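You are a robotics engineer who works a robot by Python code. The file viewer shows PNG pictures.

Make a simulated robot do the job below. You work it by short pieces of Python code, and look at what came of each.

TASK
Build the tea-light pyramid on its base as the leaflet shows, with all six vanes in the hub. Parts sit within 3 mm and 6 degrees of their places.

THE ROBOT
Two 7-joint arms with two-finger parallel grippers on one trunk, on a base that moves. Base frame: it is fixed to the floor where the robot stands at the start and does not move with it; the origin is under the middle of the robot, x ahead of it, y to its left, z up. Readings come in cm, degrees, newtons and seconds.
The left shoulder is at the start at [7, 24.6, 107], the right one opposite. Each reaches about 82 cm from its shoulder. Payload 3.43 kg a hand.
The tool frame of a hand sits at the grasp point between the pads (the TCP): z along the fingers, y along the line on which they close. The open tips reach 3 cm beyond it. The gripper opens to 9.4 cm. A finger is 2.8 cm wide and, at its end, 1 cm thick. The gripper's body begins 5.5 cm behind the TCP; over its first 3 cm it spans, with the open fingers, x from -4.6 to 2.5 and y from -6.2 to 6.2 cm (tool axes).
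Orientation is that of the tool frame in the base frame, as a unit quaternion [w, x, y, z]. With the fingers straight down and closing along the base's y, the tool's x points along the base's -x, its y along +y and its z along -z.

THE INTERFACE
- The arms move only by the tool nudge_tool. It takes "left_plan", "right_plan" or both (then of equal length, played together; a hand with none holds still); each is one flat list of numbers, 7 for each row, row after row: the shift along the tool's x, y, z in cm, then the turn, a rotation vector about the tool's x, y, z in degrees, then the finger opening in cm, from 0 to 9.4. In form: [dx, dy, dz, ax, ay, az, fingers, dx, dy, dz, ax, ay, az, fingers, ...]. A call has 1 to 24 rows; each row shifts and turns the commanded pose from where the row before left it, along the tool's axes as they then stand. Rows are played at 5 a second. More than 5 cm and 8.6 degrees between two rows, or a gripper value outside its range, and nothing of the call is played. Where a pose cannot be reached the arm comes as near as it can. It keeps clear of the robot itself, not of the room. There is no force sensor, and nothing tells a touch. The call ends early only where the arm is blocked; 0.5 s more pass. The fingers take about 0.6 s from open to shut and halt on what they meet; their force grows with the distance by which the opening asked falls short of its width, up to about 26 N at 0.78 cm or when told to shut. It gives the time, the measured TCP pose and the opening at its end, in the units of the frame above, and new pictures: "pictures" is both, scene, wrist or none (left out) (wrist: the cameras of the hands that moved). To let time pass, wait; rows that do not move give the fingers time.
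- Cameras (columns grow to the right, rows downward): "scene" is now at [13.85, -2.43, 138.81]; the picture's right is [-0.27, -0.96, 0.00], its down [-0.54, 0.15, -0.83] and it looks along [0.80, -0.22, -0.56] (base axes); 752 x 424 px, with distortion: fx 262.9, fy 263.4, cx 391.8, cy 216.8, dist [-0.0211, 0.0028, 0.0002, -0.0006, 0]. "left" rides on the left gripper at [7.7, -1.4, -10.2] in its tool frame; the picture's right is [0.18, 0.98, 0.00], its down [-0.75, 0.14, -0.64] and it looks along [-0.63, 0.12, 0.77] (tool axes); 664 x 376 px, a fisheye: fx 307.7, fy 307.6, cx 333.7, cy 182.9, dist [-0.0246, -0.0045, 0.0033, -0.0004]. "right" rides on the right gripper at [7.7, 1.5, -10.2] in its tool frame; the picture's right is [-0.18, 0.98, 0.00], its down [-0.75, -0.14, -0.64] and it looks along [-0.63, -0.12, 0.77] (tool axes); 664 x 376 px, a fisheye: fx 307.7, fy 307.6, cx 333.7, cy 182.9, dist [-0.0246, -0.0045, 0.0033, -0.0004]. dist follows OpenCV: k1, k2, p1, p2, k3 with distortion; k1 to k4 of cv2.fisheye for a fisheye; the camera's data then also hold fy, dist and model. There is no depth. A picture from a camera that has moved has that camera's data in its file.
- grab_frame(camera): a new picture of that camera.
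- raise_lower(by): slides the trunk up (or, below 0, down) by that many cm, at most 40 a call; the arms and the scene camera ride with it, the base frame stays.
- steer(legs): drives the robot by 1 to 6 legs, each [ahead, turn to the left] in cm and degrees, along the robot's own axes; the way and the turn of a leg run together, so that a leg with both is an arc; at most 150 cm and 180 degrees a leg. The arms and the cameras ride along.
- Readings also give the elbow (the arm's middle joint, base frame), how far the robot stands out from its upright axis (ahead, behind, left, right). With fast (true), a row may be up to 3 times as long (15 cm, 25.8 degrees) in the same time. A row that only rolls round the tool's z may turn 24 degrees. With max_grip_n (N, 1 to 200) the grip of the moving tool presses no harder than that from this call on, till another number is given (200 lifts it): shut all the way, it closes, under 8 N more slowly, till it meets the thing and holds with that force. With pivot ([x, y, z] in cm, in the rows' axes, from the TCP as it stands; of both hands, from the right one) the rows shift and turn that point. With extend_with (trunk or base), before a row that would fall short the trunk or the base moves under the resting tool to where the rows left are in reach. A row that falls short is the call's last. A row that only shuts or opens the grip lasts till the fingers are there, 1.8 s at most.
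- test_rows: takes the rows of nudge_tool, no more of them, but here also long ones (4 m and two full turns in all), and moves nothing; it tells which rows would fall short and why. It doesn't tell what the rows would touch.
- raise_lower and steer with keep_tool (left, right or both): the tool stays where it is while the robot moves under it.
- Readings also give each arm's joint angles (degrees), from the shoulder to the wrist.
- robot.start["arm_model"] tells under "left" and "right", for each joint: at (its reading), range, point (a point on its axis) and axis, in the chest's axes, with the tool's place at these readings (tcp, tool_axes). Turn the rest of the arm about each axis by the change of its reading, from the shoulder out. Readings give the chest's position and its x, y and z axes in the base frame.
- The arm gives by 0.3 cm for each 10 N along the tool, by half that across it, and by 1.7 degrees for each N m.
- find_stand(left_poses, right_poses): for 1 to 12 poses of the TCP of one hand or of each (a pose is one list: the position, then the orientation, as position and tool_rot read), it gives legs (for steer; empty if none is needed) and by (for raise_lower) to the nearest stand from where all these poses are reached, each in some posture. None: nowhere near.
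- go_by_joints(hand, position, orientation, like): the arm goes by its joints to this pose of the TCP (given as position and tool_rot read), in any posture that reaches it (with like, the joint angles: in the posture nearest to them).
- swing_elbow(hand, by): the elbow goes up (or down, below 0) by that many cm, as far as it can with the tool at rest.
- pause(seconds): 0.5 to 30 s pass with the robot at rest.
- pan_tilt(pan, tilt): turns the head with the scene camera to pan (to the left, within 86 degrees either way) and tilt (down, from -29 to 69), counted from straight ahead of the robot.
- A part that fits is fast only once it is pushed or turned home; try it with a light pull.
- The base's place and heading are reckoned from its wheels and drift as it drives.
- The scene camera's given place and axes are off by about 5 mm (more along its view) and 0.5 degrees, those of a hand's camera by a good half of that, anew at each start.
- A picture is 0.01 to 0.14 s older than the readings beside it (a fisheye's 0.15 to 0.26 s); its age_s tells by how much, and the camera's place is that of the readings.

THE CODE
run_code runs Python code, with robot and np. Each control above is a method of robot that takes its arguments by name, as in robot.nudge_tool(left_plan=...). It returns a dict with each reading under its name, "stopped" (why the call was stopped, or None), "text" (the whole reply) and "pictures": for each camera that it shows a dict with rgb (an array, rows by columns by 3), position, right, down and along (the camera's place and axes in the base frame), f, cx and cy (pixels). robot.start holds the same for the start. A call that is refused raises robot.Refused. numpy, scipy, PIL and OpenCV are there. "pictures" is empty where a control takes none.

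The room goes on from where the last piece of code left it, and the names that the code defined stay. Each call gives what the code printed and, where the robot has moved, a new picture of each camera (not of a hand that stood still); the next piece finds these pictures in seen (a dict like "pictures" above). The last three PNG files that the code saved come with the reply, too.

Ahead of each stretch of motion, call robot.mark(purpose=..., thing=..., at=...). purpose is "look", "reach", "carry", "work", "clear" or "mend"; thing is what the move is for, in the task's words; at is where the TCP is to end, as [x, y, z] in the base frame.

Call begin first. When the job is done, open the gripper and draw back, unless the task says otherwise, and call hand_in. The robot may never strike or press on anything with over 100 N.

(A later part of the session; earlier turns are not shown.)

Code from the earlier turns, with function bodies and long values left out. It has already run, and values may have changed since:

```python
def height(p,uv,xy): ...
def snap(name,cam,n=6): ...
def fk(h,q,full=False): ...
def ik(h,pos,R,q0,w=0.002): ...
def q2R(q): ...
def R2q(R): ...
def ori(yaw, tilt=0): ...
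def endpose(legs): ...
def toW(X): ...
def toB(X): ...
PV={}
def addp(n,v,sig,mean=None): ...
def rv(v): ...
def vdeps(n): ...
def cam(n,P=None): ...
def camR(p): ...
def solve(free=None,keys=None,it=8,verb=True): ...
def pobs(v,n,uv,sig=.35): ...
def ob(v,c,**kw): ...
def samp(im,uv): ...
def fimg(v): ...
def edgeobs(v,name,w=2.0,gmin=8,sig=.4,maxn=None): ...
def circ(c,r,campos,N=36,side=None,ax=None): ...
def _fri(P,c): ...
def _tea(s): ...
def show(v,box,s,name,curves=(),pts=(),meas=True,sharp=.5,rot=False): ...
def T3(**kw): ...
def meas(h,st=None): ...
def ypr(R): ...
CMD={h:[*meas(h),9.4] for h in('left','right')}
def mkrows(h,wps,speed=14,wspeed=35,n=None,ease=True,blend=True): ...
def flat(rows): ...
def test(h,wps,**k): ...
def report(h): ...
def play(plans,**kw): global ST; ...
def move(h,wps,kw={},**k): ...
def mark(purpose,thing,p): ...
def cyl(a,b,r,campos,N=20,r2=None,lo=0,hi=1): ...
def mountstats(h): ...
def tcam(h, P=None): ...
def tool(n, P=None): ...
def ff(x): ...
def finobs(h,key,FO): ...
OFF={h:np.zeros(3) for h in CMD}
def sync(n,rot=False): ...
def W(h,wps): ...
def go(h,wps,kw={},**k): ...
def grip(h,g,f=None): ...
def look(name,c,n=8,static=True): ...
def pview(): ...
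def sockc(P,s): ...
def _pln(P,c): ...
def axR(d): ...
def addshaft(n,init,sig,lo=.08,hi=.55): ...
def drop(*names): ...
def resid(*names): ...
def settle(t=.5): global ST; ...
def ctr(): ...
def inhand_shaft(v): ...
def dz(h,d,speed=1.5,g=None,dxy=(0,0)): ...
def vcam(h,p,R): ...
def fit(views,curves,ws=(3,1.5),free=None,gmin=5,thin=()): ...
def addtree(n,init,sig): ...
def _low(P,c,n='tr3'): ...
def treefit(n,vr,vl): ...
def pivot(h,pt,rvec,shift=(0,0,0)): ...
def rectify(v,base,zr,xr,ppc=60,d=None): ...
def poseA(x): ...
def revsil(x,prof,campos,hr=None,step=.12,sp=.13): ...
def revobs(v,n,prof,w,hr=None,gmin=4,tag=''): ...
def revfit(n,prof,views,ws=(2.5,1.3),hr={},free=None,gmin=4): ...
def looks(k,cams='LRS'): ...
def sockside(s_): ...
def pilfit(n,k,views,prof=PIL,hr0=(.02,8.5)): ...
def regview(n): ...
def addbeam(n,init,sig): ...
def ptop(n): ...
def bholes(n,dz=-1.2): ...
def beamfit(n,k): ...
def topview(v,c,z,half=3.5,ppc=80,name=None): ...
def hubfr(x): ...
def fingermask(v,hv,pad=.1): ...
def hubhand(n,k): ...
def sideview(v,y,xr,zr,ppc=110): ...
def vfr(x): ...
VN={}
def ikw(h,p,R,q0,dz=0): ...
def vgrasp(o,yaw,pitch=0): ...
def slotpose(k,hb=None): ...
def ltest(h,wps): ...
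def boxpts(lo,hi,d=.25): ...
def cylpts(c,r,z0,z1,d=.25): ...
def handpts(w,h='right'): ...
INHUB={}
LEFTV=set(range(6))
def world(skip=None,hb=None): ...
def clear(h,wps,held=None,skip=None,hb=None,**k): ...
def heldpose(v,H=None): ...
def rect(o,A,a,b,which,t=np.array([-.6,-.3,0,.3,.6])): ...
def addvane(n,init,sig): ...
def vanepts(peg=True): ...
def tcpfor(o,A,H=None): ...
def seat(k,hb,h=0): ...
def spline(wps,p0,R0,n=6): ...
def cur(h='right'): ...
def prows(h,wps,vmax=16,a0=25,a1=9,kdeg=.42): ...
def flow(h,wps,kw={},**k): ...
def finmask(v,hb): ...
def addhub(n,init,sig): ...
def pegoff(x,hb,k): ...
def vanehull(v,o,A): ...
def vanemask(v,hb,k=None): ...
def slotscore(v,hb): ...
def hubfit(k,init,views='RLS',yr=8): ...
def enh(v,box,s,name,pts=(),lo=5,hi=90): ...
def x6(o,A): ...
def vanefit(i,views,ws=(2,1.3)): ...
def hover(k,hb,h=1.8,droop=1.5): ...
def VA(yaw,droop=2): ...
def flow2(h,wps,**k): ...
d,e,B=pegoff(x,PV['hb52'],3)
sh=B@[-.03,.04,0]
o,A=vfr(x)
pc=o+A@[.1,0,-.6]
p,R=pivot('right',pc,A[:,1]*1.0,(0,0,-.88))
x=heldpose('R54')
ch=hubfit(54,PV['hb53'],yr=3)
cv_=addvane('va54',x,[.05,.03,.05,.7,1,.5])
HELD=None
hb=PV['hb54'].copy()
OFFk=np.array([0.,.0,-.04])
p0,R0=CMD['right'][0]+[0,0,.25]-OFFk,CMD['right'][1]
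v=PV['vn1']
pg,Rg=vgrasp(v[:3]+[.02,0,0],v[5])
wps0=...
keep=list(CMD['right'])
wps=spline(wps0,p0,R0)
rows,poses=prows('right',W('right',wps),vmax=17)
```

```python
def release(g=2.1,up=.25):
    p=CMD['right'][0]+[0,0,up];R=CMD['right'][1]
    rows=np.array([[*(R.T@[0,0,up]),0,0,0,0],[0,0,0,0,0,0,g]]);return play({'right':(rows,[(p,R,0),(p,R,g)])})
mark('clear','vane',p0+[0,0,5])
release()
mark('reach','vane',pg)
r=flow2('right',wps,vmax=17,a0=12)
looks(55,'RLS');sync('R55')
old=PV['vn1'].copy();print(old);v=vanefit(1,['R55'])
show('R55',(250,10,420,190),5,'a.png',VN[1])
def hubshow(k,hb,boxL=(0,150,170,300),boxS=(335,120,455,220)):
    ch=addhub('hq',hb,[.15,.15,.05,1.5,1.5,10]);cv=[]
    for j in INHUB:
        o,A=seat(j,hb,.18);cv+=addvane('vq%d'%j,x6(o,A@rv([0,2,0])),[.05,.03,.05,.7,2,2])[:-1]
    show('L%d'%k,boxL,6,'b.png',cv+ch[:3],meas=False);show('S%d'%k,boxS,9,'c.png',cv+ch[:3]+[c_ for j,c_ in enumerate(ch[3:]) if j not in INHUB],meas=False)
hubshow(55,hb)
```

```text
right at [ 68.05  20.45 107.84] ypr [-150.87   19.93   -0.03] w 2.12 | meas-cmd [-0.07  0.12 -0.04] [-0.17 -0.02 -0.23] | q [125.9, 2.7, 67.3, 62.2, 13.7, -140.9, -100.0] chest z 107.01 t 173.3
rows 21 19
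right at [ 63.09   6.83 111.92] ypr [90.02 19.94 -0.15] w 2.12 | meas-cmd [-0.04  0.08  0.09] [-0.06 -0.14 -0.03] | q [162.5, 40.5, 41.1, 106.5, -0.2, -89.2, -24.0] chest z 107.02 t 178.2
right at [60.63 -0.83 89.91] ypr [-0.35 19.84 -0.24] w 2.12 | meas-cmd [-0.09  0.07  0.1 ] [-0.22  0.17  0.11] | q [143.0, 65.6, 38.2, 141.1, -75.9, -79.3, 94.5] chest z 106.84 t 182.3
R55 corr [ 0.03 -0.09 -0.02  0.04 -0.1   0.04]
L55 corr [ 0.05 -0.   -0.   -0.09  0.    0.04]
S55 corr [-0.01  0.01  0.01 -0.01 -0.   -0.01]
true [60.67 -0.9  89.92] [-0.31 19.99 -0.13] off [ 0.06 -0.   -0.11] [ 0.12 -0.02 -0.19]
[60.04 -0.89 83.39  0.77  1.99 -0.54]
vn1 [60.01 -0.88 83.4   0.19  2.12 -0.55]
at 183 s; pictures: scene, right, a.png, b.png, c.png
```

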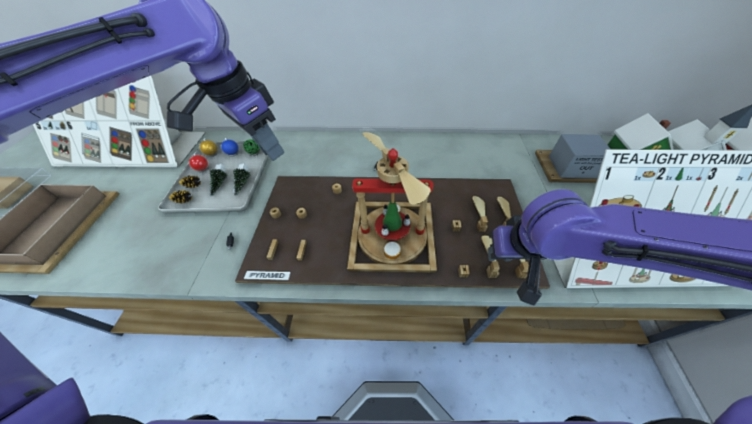

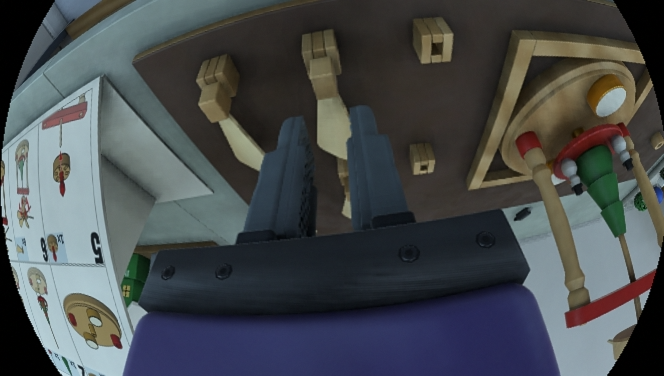

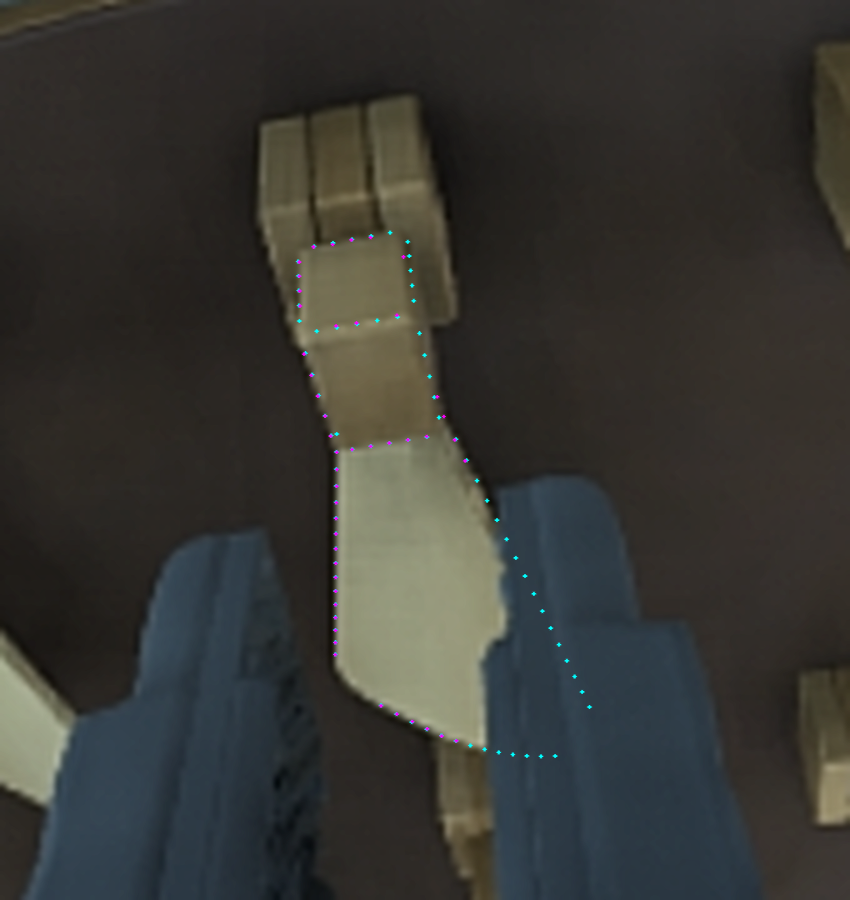

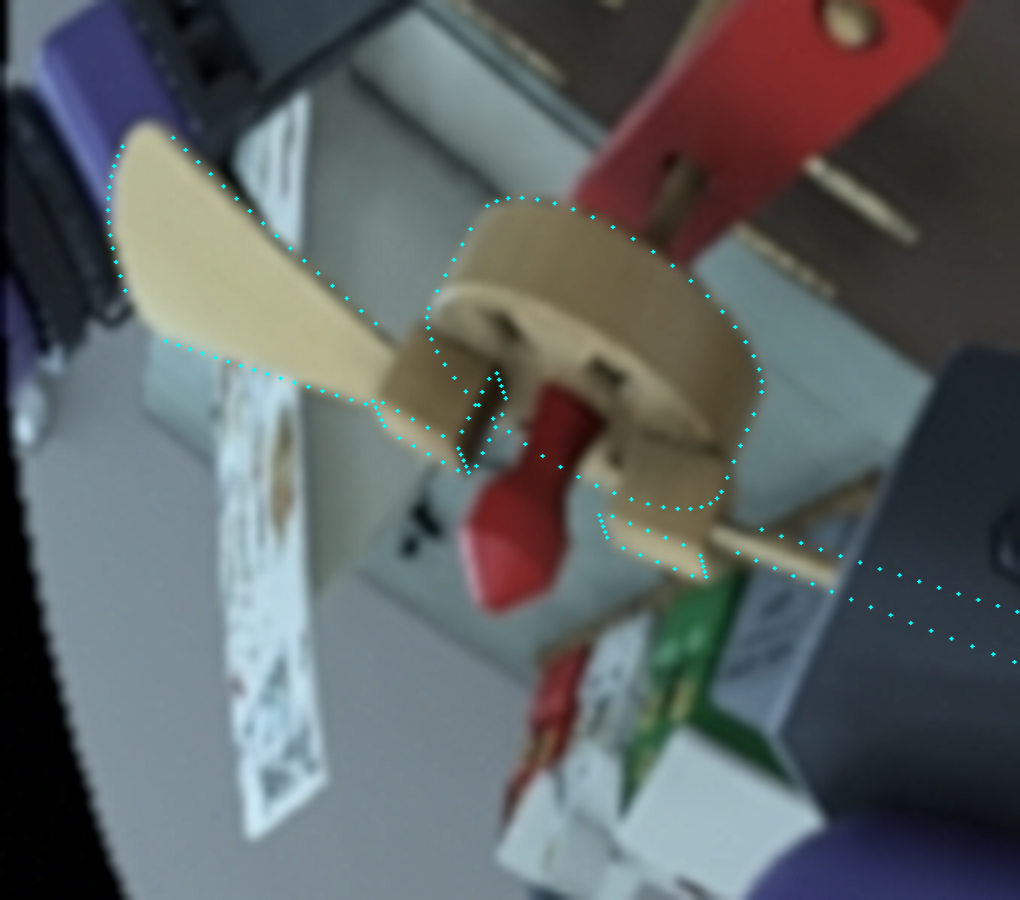

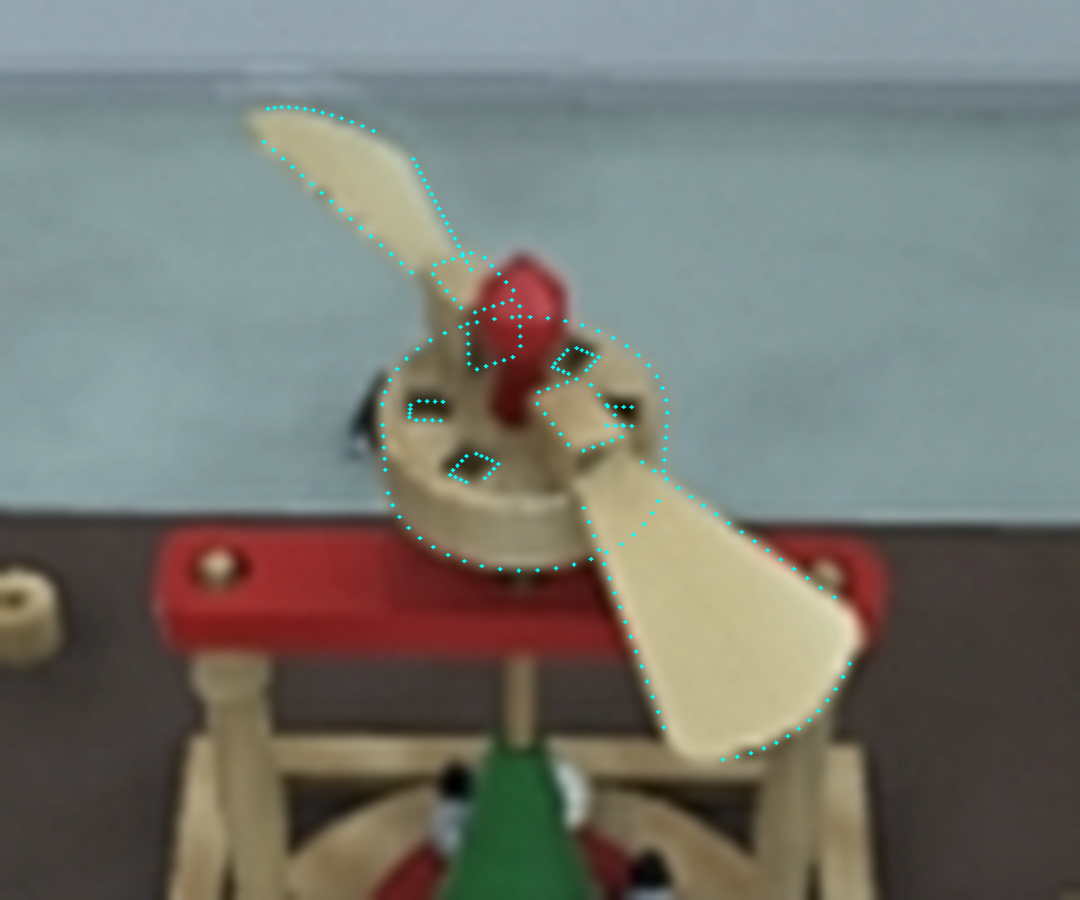

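```python
def pick(i,k):
    global HELD
    v=PV['vn%d'%i];pg,Rg=vgrasp(v[:3]+[.02,0,0],v[5]);OFF['right'][2]=np.clip(OFF['right'][2],-.06,0)
    rows,poses=mkrows('right',W('right',[(pg,Rg,2.1)]),speed=4)
    rows=np.vstack([rows,[0,0,0,0,0,0,2.1],[0,0,0,0,0,0,0]]);poses+=[poses[-1],(poses[-1][0],poses[-1][1],0)]
    play({'right':(rows,poses)})
    looks(k,'R');sync('R%d'%k);v=vanefit(i,['R%d'%(k-1),'R%d'%k],ws=(1.3,))
    show('R%d'%k,(270,50,400,170),7,'a.png',VN[i],meas=False)
    p0,R0=tool('R%d'%k);o,A=vfr(v);HELD=(R0.T@(o-p0),R0.T@A);print('held',HELD[0]);LEFTV.discard(i)
pick(1,56)
hb=np.array([70.24,21.49,103.93,0,0,28.3])
oh,Ah,yw=hover(4,hb,droop=1.5);rad=rv([0,0,yw])[:,0];print(oh,yw)
o=PV['vn1'][:3]
wps=[(*tcpfor(o+[.1,0,4],VA(-.5)),None),(*tcpfor([62,1,99],VA(-12)),None),(*tcpfor([66,9,110],VA(-55)),None),(*tcpfor(oh+rad*1.0+[0,0,4.2],VA(yw+3)),None),(*tcpfor(oh+rad*.6+[0,0,1.8],Ah),None),(*tcpfor(oh+rad*.05,Ah),None)]
wps=spline(wps,*cur())
clear('right',W('right',wps),held=HELD,hb=hb)
rows,poses=prows('right',W('right',wps),vmax=17,a0=12);print(len(rows),np.linalg.norm(rows[:,3:6],axis=1).max())
print(ltest('right',[poses[i][:2] for i in range(1,len(poses),2)]+[poses[-1][:2],(poses[-1][0]-[0,0,2.1],poses[-1][1]),(poses[-1][0]-[0,0,2.1],rv([0,0,-4])@poses[-1][1])]))
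```

```text
right at [60.66 -0.86 87.39] ypr [-0.37 19.82 -0.12] w 1.14 | meas-cmd [-0.1   0.03  0.09] [-0.11  0.18  0.14] | q [139.3, 64.6, 36.3, 141.0, -82.4, -75.8, 95.9] chest z 106.84 t 185.0
R56 corr [ 0.01 -0.04 -0.06  0.08 -0.08  0.04]
true [60.69 -0.88 87.35] [-0.32 19.96 -0.16] off [ 0.08 -0.01 -0.05] [ 0.15 -0.04 -0.18]
vn1 [60.02 -0.87 83.4   0.16  2.15 -0.65]
held [1.98 0.01 3.48]
[ 70.19  19.68 105.73] -91.70000000000003
clearances: {'hand-vn2': (3.82, 0), 'vane-vn2': (2.88, 1), 'vane-vn4': (3.63, 0), 'vane-finial': (0.48, 69), 'vane-in3': (0.53, 69), 'hand-finial': (1.15, 69), 'vane-hub': (0.59, 69), 'vane-in0': (1.84, 69), 'hand-in3': (1.19, 69), 'hand-hub': (2.45, 69), 'hand-in0': (2.62, 69), 'vane-frame': (2.89, 69)}
23 7.864811465697597
every row is in reach
at 186 s; pictures: scene, right, a.png
```

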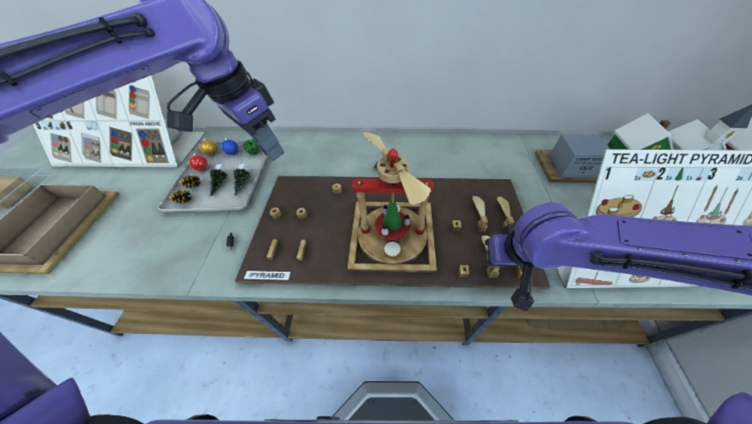

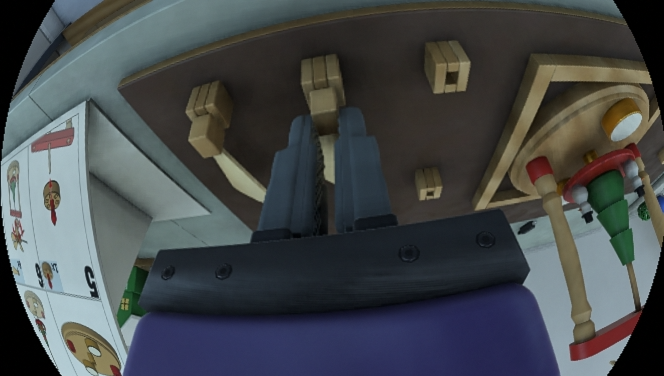

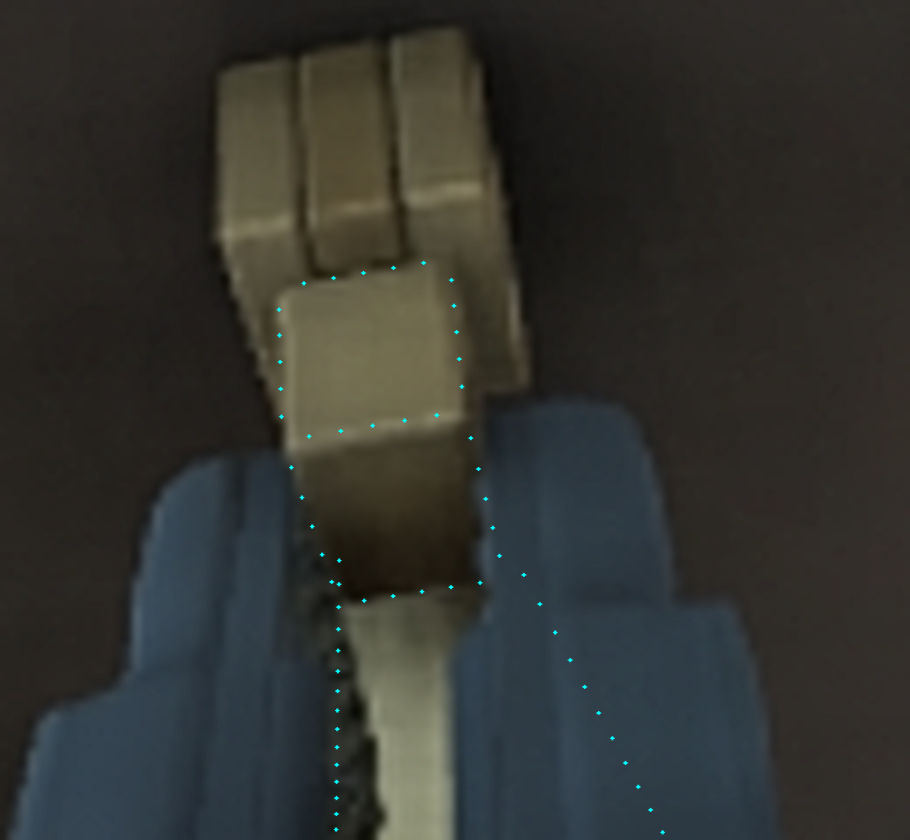

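```python
mark('carry','vane',tcpfor(oh-[0,0,1.7],Ah)[0])
OFF['right']=np.array([.05,0,-.03])
r=flow2('right',wps,vmax=17,a0=12)
def check(k,slot,hb,yr=8,pics=True):
    global x
    looks(k,'RLS');sync('R%d'%k)
    x=heldpose('R%d'%k);print('vane',x)
    ch=hubfit(k,hb,yr=yr);cv_=addvane('va%d'%k,x,[.05,.03,.05,.7,1,.5]);o_=pegoff(x,PV['hb%d'%k],slot)
    if pics:
        show('R%d'%k,(245,0,395,150),6,'a.png',cv_+ch,meas=False)
        show('L%d'%k,(30,170,160,300),7,'b.png',cv_+ch[:3],meas=False)
        show('S%d'%k,(355,125,440,200),10,'c.png',cv_+ch,meas=False)
    return o_
d,e,B=check(57,4,hb)
```

```text
right at [ 70.17  19.   109.64] ypr [-91.27  20.7   -0.47] w 1.11 | meas-cmd [-0.06 -0.01 -0.01] [-0.08  0.13 -0.01] | q [149.0, -13.4, 35.2, 65.9, 15.9, -116.9, 169.3] chest z 106.87 t 190.5
R57 corr [ 0.04 -0.12  0.09 -0.07 -0.07  0.11]
L57 corr [ 0.05 -0.01 -0.02 -0.04 -0.05  0.04]
S57 corr [ 0.    0.01  0.01 -0.01  0.01 -0.  ]
true [ 70.27  18.88 109.77] [-91.25  20.56  -0.47] off [-0.04  0.13 -0.11] [-0.05 -0.13 -0.01]
vane [ 70.26  19.51 105.81  -0.13   1.55 -91.69]
hb57 [ 70.34  21.38 103.87   0.51  -0.21  28.41] score [80.4   0.05 -0.05  5.  ] hidden [0, 3, 4, 5]
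peg tip rel slot (rad,tan,z) [ 0.01 -0.03  0.76] rot [-0.32  1.03 -0.1 ]
at 191 s; pictures: scene, right, a.png, b.png, c.png
```

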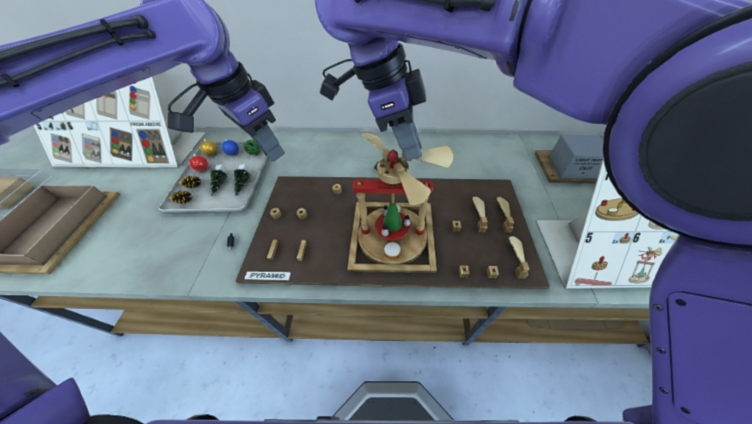

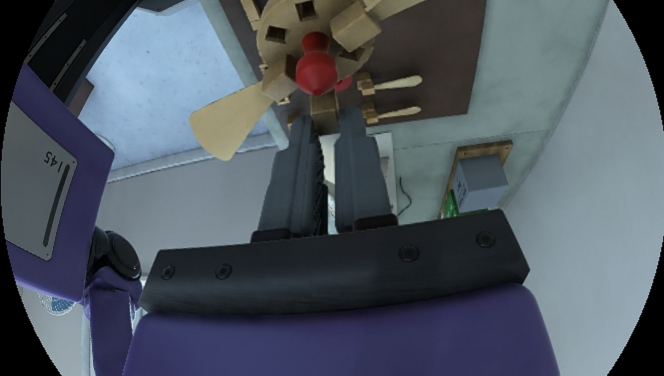

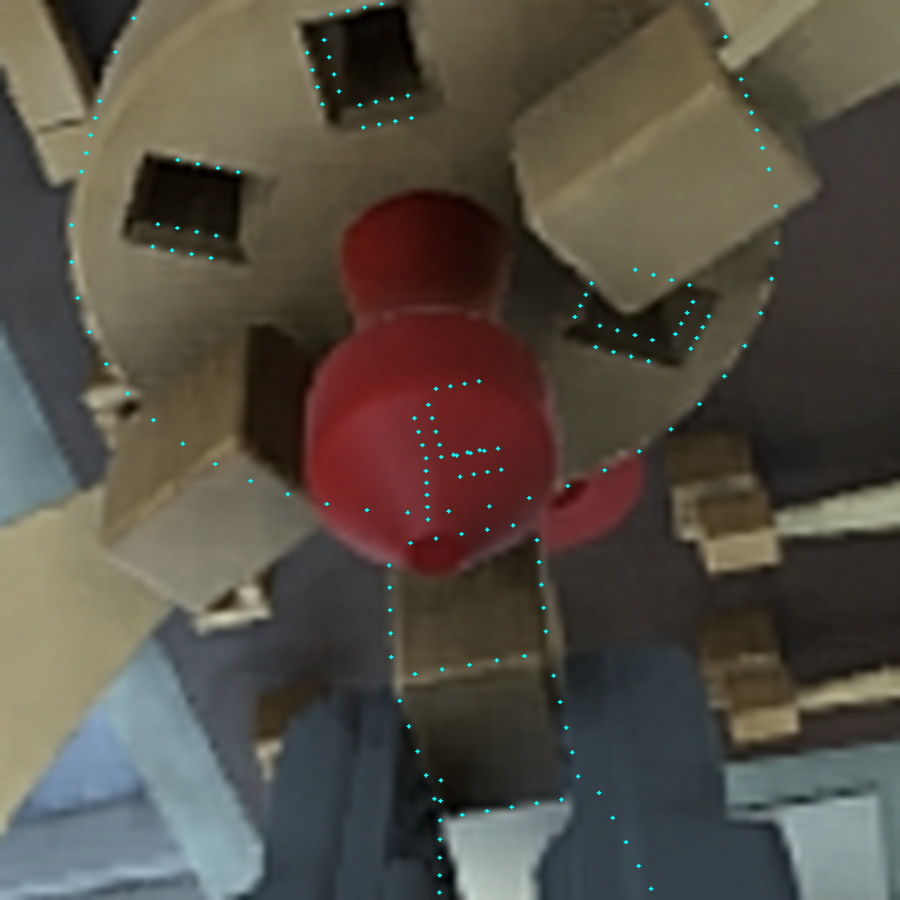

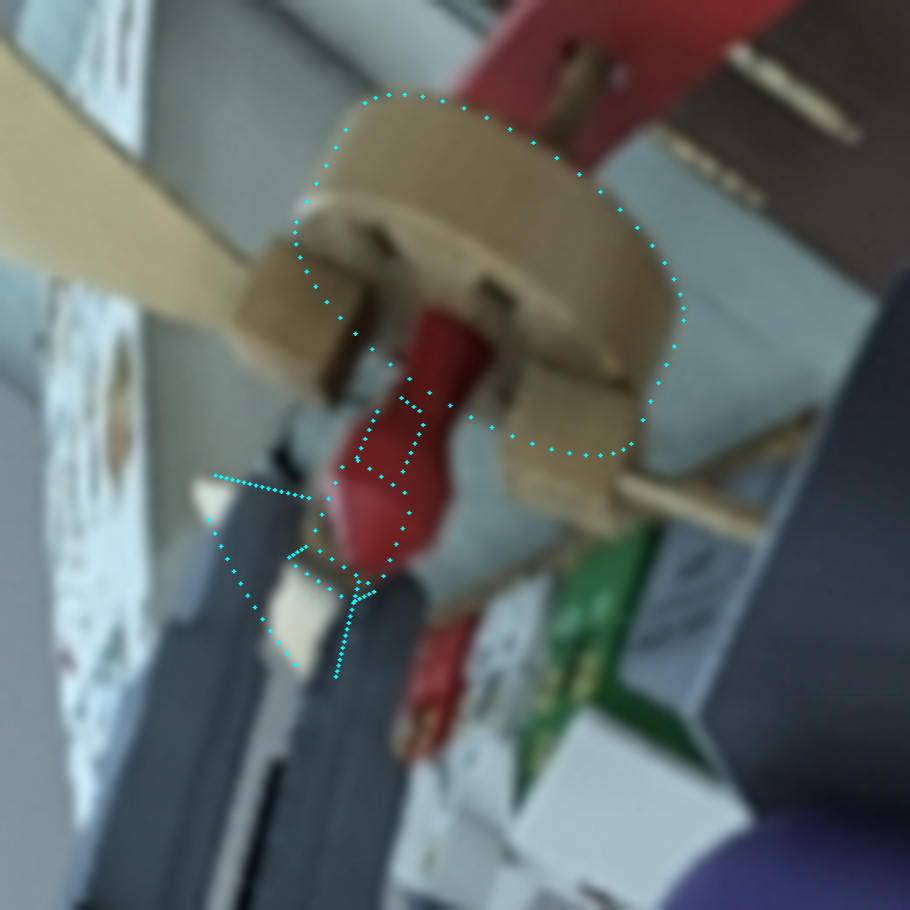

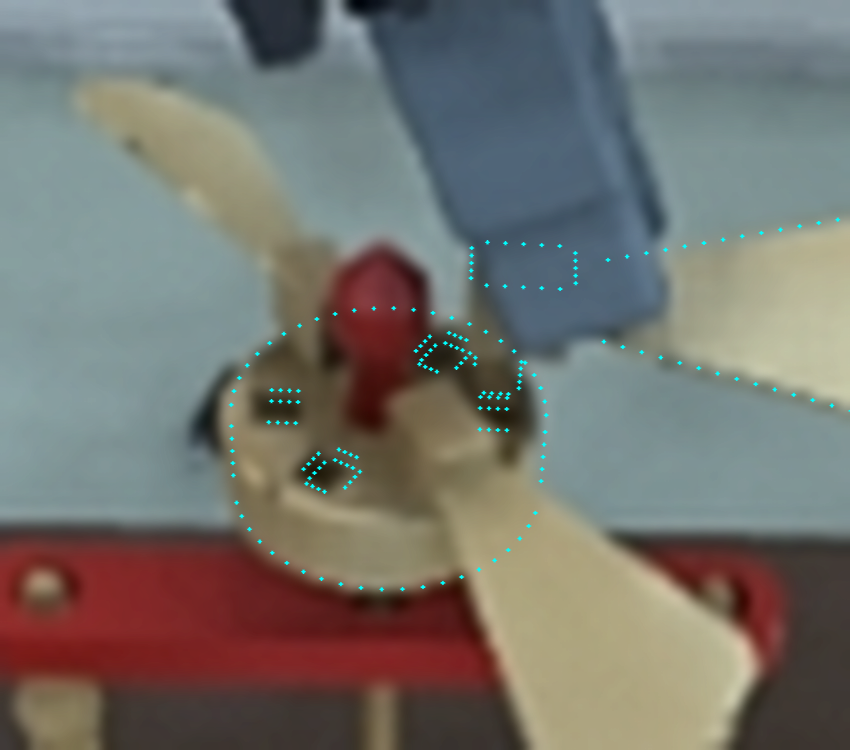

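```python
def enter(d,B,depth=.5,bias=(0,.02)):
    sh=B@[-d[0]-bias[0],-d[1]-bias[1],0];sh[2]=0;p=CMD['right'][0].copy()
    return move('right',[(p+sh+[0,0,-min(.4,d[2]-.2)],None,None),(p+sh+[0,0,-d[2]-depth],None,None)],speed=1.8)
r=enter(d,B)
d,e,B=check(58,4,PV['hb57'],yr=4)
```

```text
right at [ 70.29  18.97 108.42] ypr [-91.37  20.71  -0.45] w 1.11 | meas-cmd [ 0.06 -0.05  0.02] [-0.09  0.11 -0.1 ] | q [148.7, -13.6, 35.0, 67.6, 14.5, -114.1, 168.4] chest z 106.87 t 192.6
R58 corr [-0.04 -0.    0.06 -0.08 -0.04  0.07]
L58 corr [ 0.06 -0.02 -0.02 -0.04 -0.04  0.04]
S58 corr [ 0.    0.01  0.   -0.    0.   -0.  ]
true [ 70.28  18.95 108.48] [-91.19  20.57  -0.54] off [-0.04  0.07 -0.09] [-0.04 -0.19 -0.04]
vane [ 70.27  19.58 104.53  -0.19   1.54 -91.66]
hb58 [ 70.28  21.33 103.85   0.45  -0.59  29.92] score [79.77 -0.05  0.05  4.  ] hidden [0, 3, 4, 5]
peg tip rel slot (rad,tan,z) [-0.1  -0.02 -0.5 ] rot [-0.75  1.08 -1.59]
at 193 s; pictures: scene, right, a.png, b.png, c.png
```

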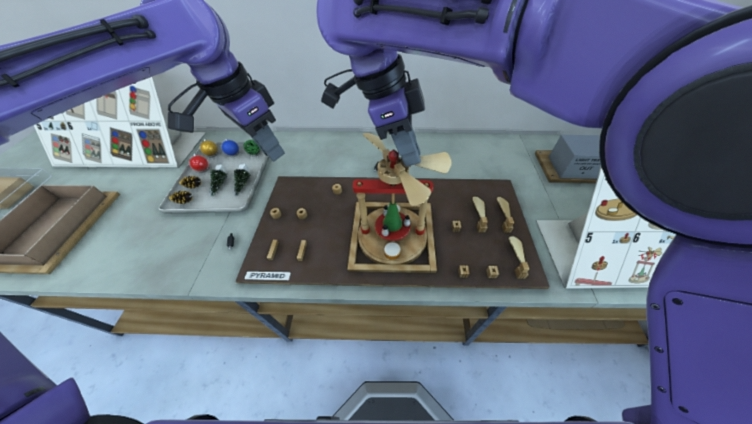

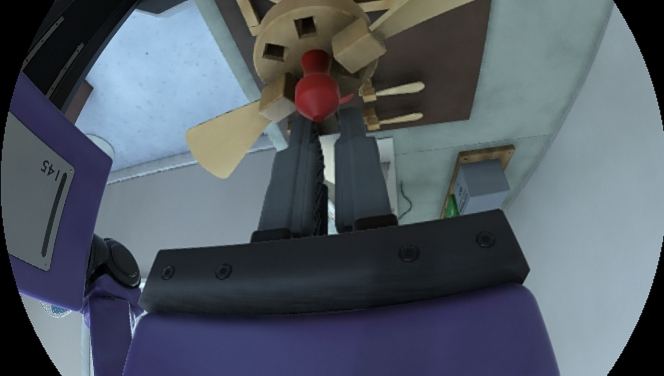

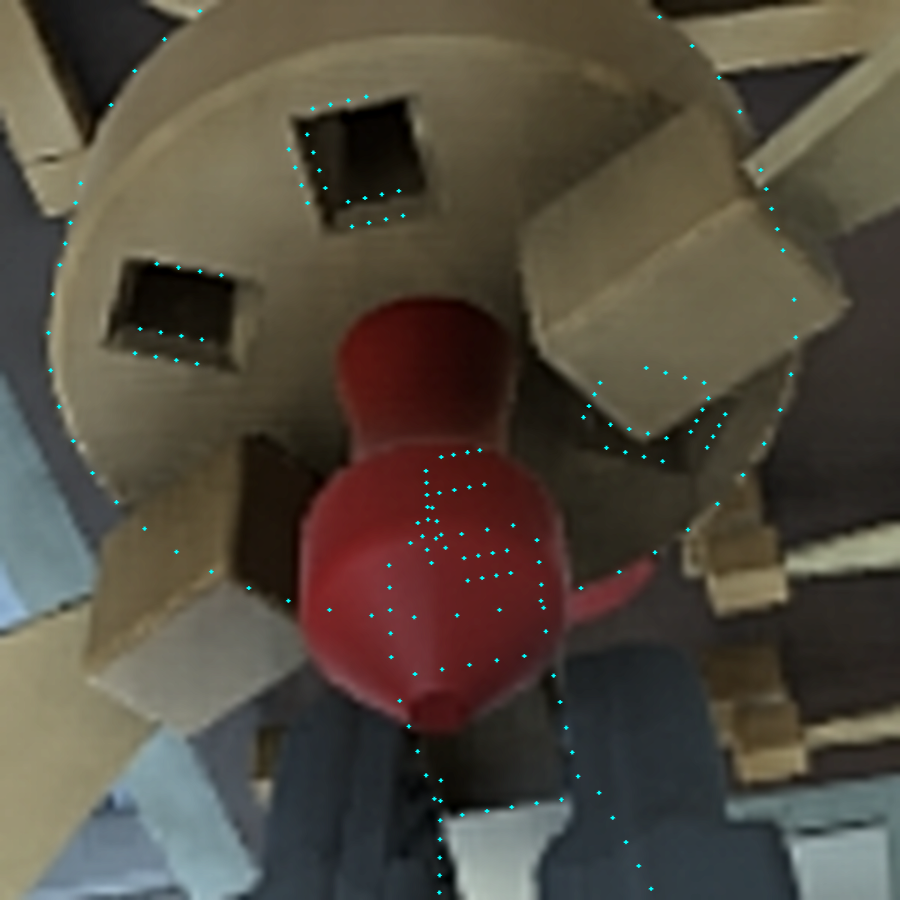

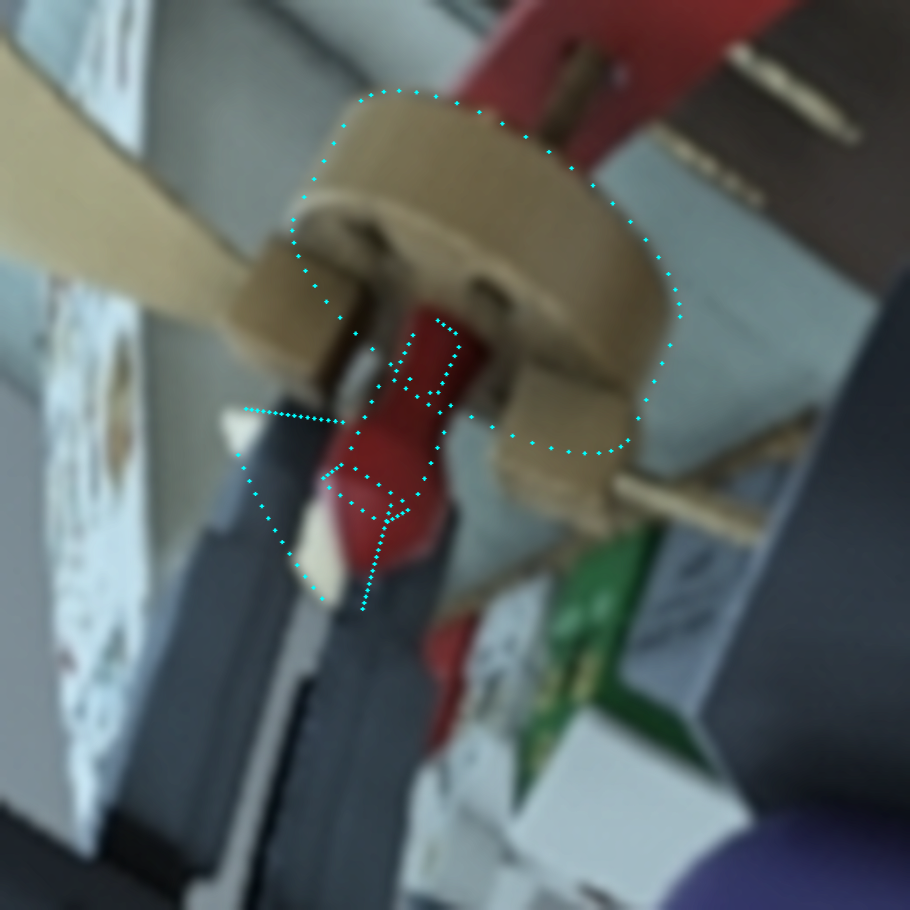

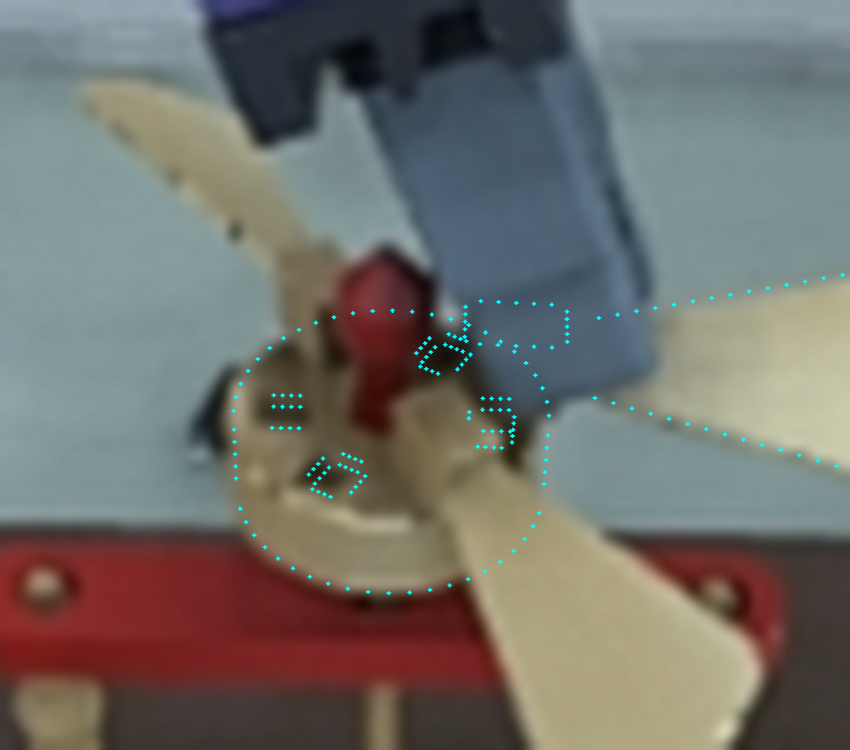

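```python
def press(dz_,lean=.7,dxy=(0,0)):
    o,A=vfr(x);pc=o+A@[.1,0,-.6]
    mark('work','vane',CMD['right'][0]-[0,0,dz_-.2])
    p,R=pivot('right',pc,A[:,1]*lean,(dxy[0],dxy[1],-dz_))
    return move('right',[(p,R,None)],speed=1.3)
r=press(.8,dxy=(0,.04))
d,e,B=check(59,4,PV['hb58'],yr=3)
```

```text
right at [ 70.08  19.03 107.74] ypr [-91.35  19.87  -0.43] w 1.11 | meas-cmd [-0.16  0.02  0.15] [ 0.05  0.09 -0.07] | q [148.8, -13.2, 35.0, 68.7, 13.7, -112.1, 167.7] chest z 106.88 t 194.5
R59 corr [ 0.01 -0.04  0.13 -0.08 -0.04  0.08]
L59 corr [ 0.05 -0.01 -0.   -0.08 -0.01  0.04]
S59 corr [ 0.    0.01  0.   -0.01  0.   -0.  ]
true [ 70.15  18.97 107.88] [-91.25  20.01  -0.33] off [ 0.09  0.03 -0.29] [ 0.1  -0.   -0.06]
vane [ 70.15  19.64 103.94   0.     2.1  -91.64]
hb59 [ 70.25  21.35 103.86   2.51  -1.94  30.75] score [73.99 -0.05  0.05 -3.  ] hidden [0, 3, 4, 5]
peg tip rel slot (rad,tan,z) [-0.11 -0.16 -1.04] rot [-1.87 -0.43 -2.43]
at 195 s; pictures: scene, right, a.png, b.png, c.png
```

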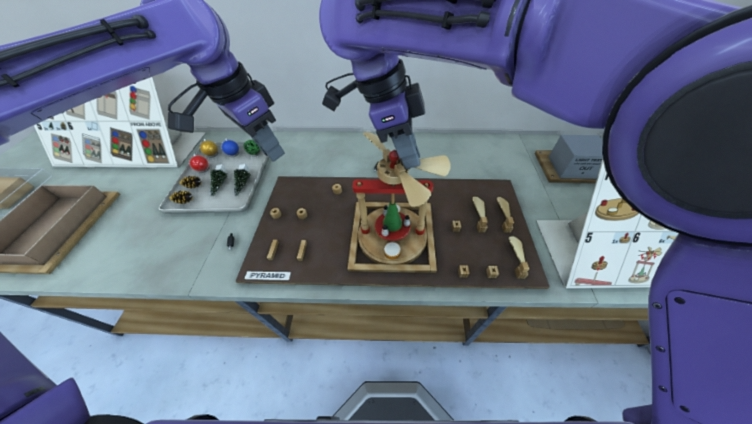

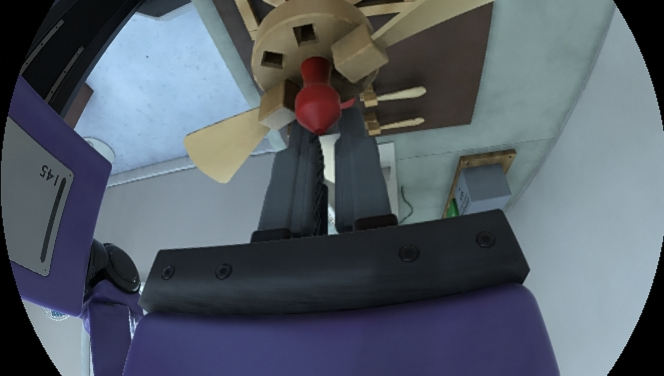

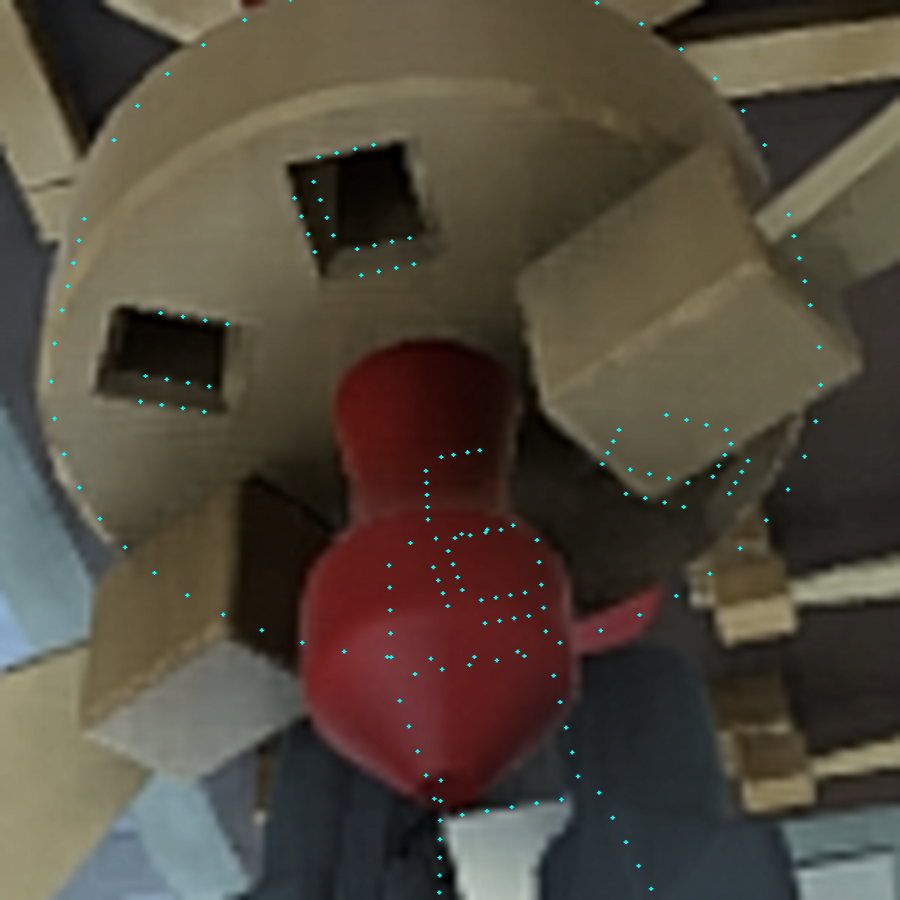

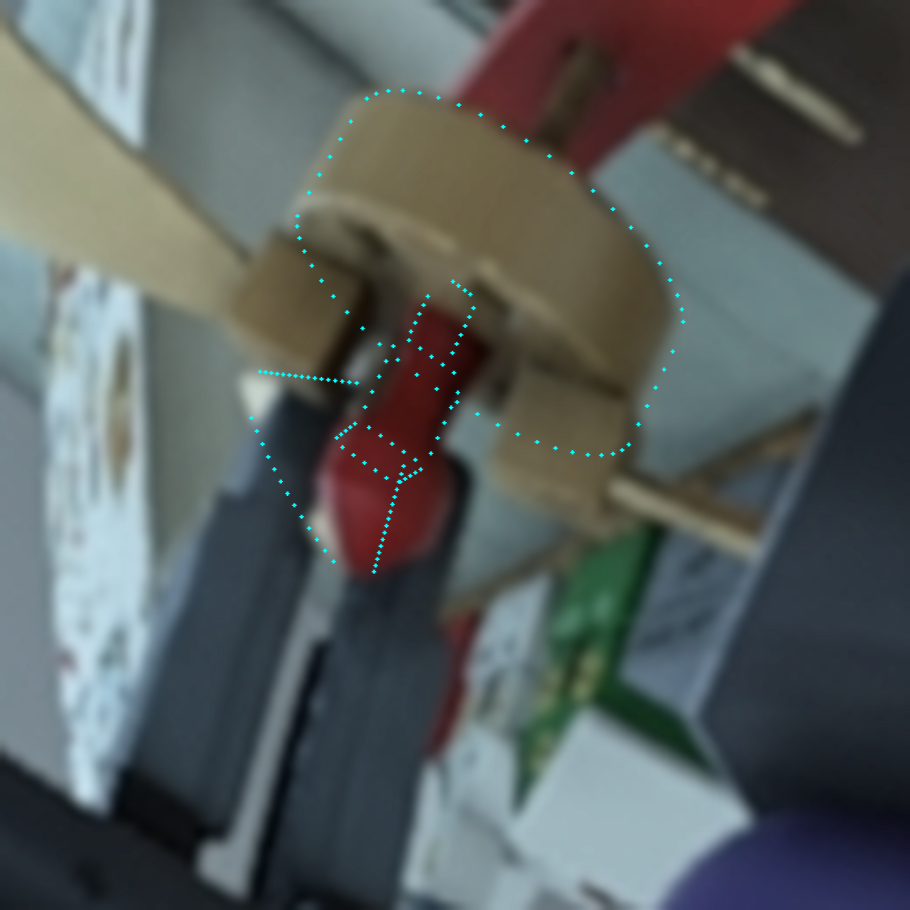

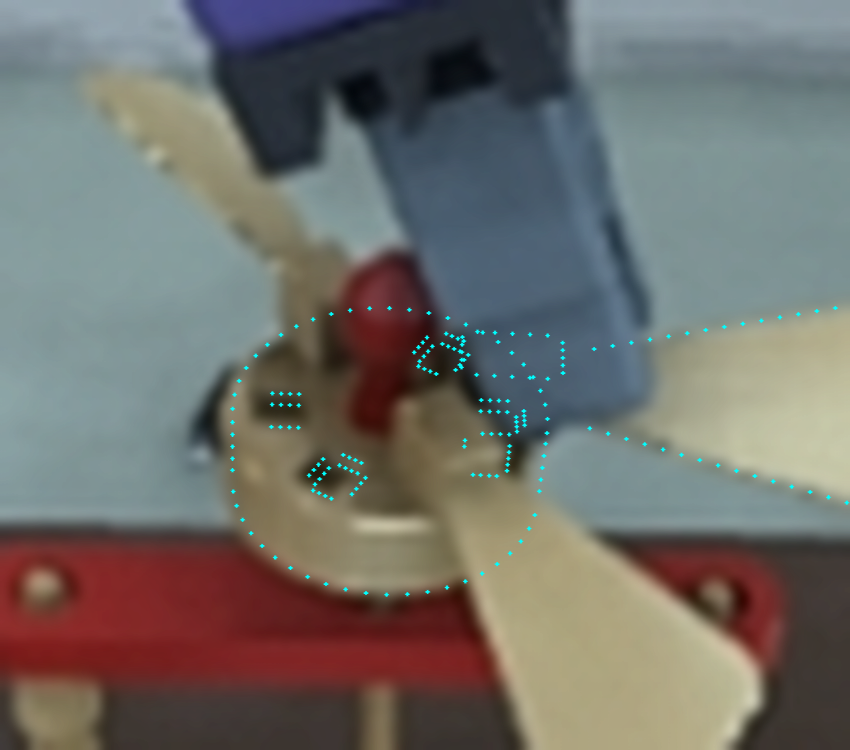

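```python
INHUB[4]=1;HELD=None
hb=np.array([70.2,21.45,103.93,0,0,28.5])
def away(i,mids,hb,g=1.7,dry=False):
    OFFk=np.array([0.03,.02,-.04]);p0,R0=CMD['right'][0]+[0,0,.25]-OFFk,CMD['right'][1]
    v=PV['vn%d'%i];pg,Rg=vgrasp(v[:3]+[.02,0,0],v[5]);out=R0[:,2]*[1,1,0];out/=np.linalg.norm(out)
    wps0=[(p0+out*.1+[0,0,3],R0,g),(p0+out*.4+[0,0,7.5],R0,g)]+[(np.array(p,float),ori(y,20),2.1) for p,y in mids]+[(pg+[0,0,6],Rg,2.1),(pg+[0,0,2.5],Rg,2.1)]
    keep=list(CMD['right']);OFF['right']=OFFk;CMD['right']=[p0+OFFk,R0,g]
    wps=spline(wps0,p0,R0)
    clear('right',W('right',wps)+W('right',[(pg,Rg,2.1)]),hb=hb,skip=i)
    rows,poses=prows('right',W('right',wps),vmax=17,a0=12);print(len(rows),rows[:,6].round(2))
    CMD['right']=keep
    t=ltest('right',[poses[i][:2] for i in range(1,len(poses),2)]+[poses[-1][:2]]);print(t)
    return wps,pg,p0
wps,pg,p0=away(4,[([72,6,113],-55),([73,-1,103],-12)],hb)
```

```text
clearances: {'hand-frame': (3.95, 0), 'hand-hub': (1.39, 0), 'hand-finial': (0.87, 0), 'hand-in0': (2.23, 0), 'hand-in3': (0.38, 0), 'hand-in4': (0.2, 0), 'hand-vn5': (3.08, 69)}
23 [1.7  1.7  1.7  1.7  1.72 1.79 1.87 1.96 2.02 2.06 2.09 2.1  2.1  2.1  2.1  2.1  2.1  2.1  2.1  2.1  2.1  2.1  2.1 ]
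every row is in reach
at 195 s; pictures: scene
```

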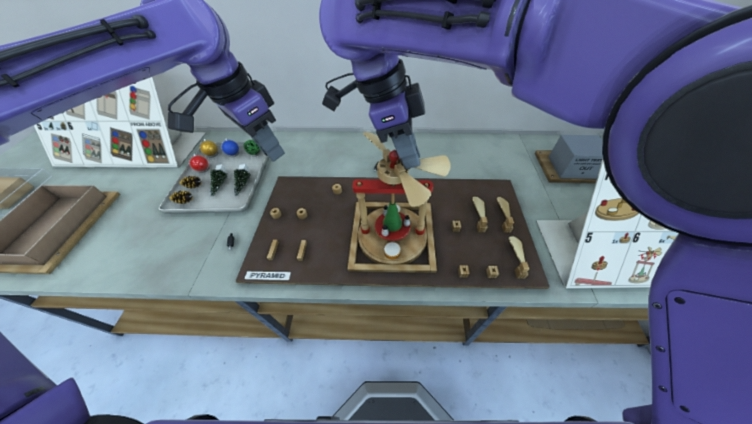

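```python
_prows=prows
def prows(h,wps,**k):
    rows,poses=_prows(h,wps,**k);g0,g1=CMD[h][2],rows[-1,6]
    if abs(g1-g0)>1e-6:
        g=np.where(np.abs(rows[:,6]-g0)>.5*abs(g1-g0),g1,g0);rows[:,6]=g;poses=[(p,R,float(a)) for (p,R,_),a in zip(poses,g)]
    return rows,poses
mark('clear','vane',p0+[0,0,5])
release(1.7)
mark('reach','vane',pg)
r=flow2('right',wps,vmax=17,a0=12)
looks(60,'RLS');sync('R60')
print(PV['vn4']);v=vanefit(4,['R60'])
show('R60',(250,10,420,190),5,'a.png',VN[4])
hubshow(60,hb,boxS=(345,120,465,220))
```

```text
right at [ 70.23  19.06 107.93] ypr [-91.32  19.89  -0.59] w 1.92 | meas-cmd [-0.01  0.05  0.09] [ 0.02  0.25 -0.1 ] | q [148.2, -12.5, 36.0, 68.7, 12.8, -112.6, 168.5] chest z 107.0 t 196.5
right at [73.32 -1.09 90.  ] ypr [ 0.01 19.62 -0.33] w 2.07 | meas-cmd [ 0.09 -0.07  0.16] [-0.31  0.38  0.13] | q [130.4, 49.5, 44.8, 113.8, -70.1, -68.8, 78.2] chest z 107.0 t 201.5
R60 corr [-0.12  0.04  0.02  0.   -0.03 -0.03]
L60 corr [ 0.05 -0.01  0.   -0.08  0.01  0.03]
S60 corr [ 0.01 -0.    0.01  0.    0.01  0.01]
true [73.22 -1.07 90.04] [-0.05 19.69 -0.21] off [ 0.01  0.05 -0.2 ] [ 0.2  -0.31 -0.12]
[72.51 -1.04 83.42 -0.52  1.8  -0.24]
vn4 [72.56 -1.   83.4   0.22  2.26 -0.57]
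at 202 s; pictures: scene, right, a.png, b.png, c.png
```

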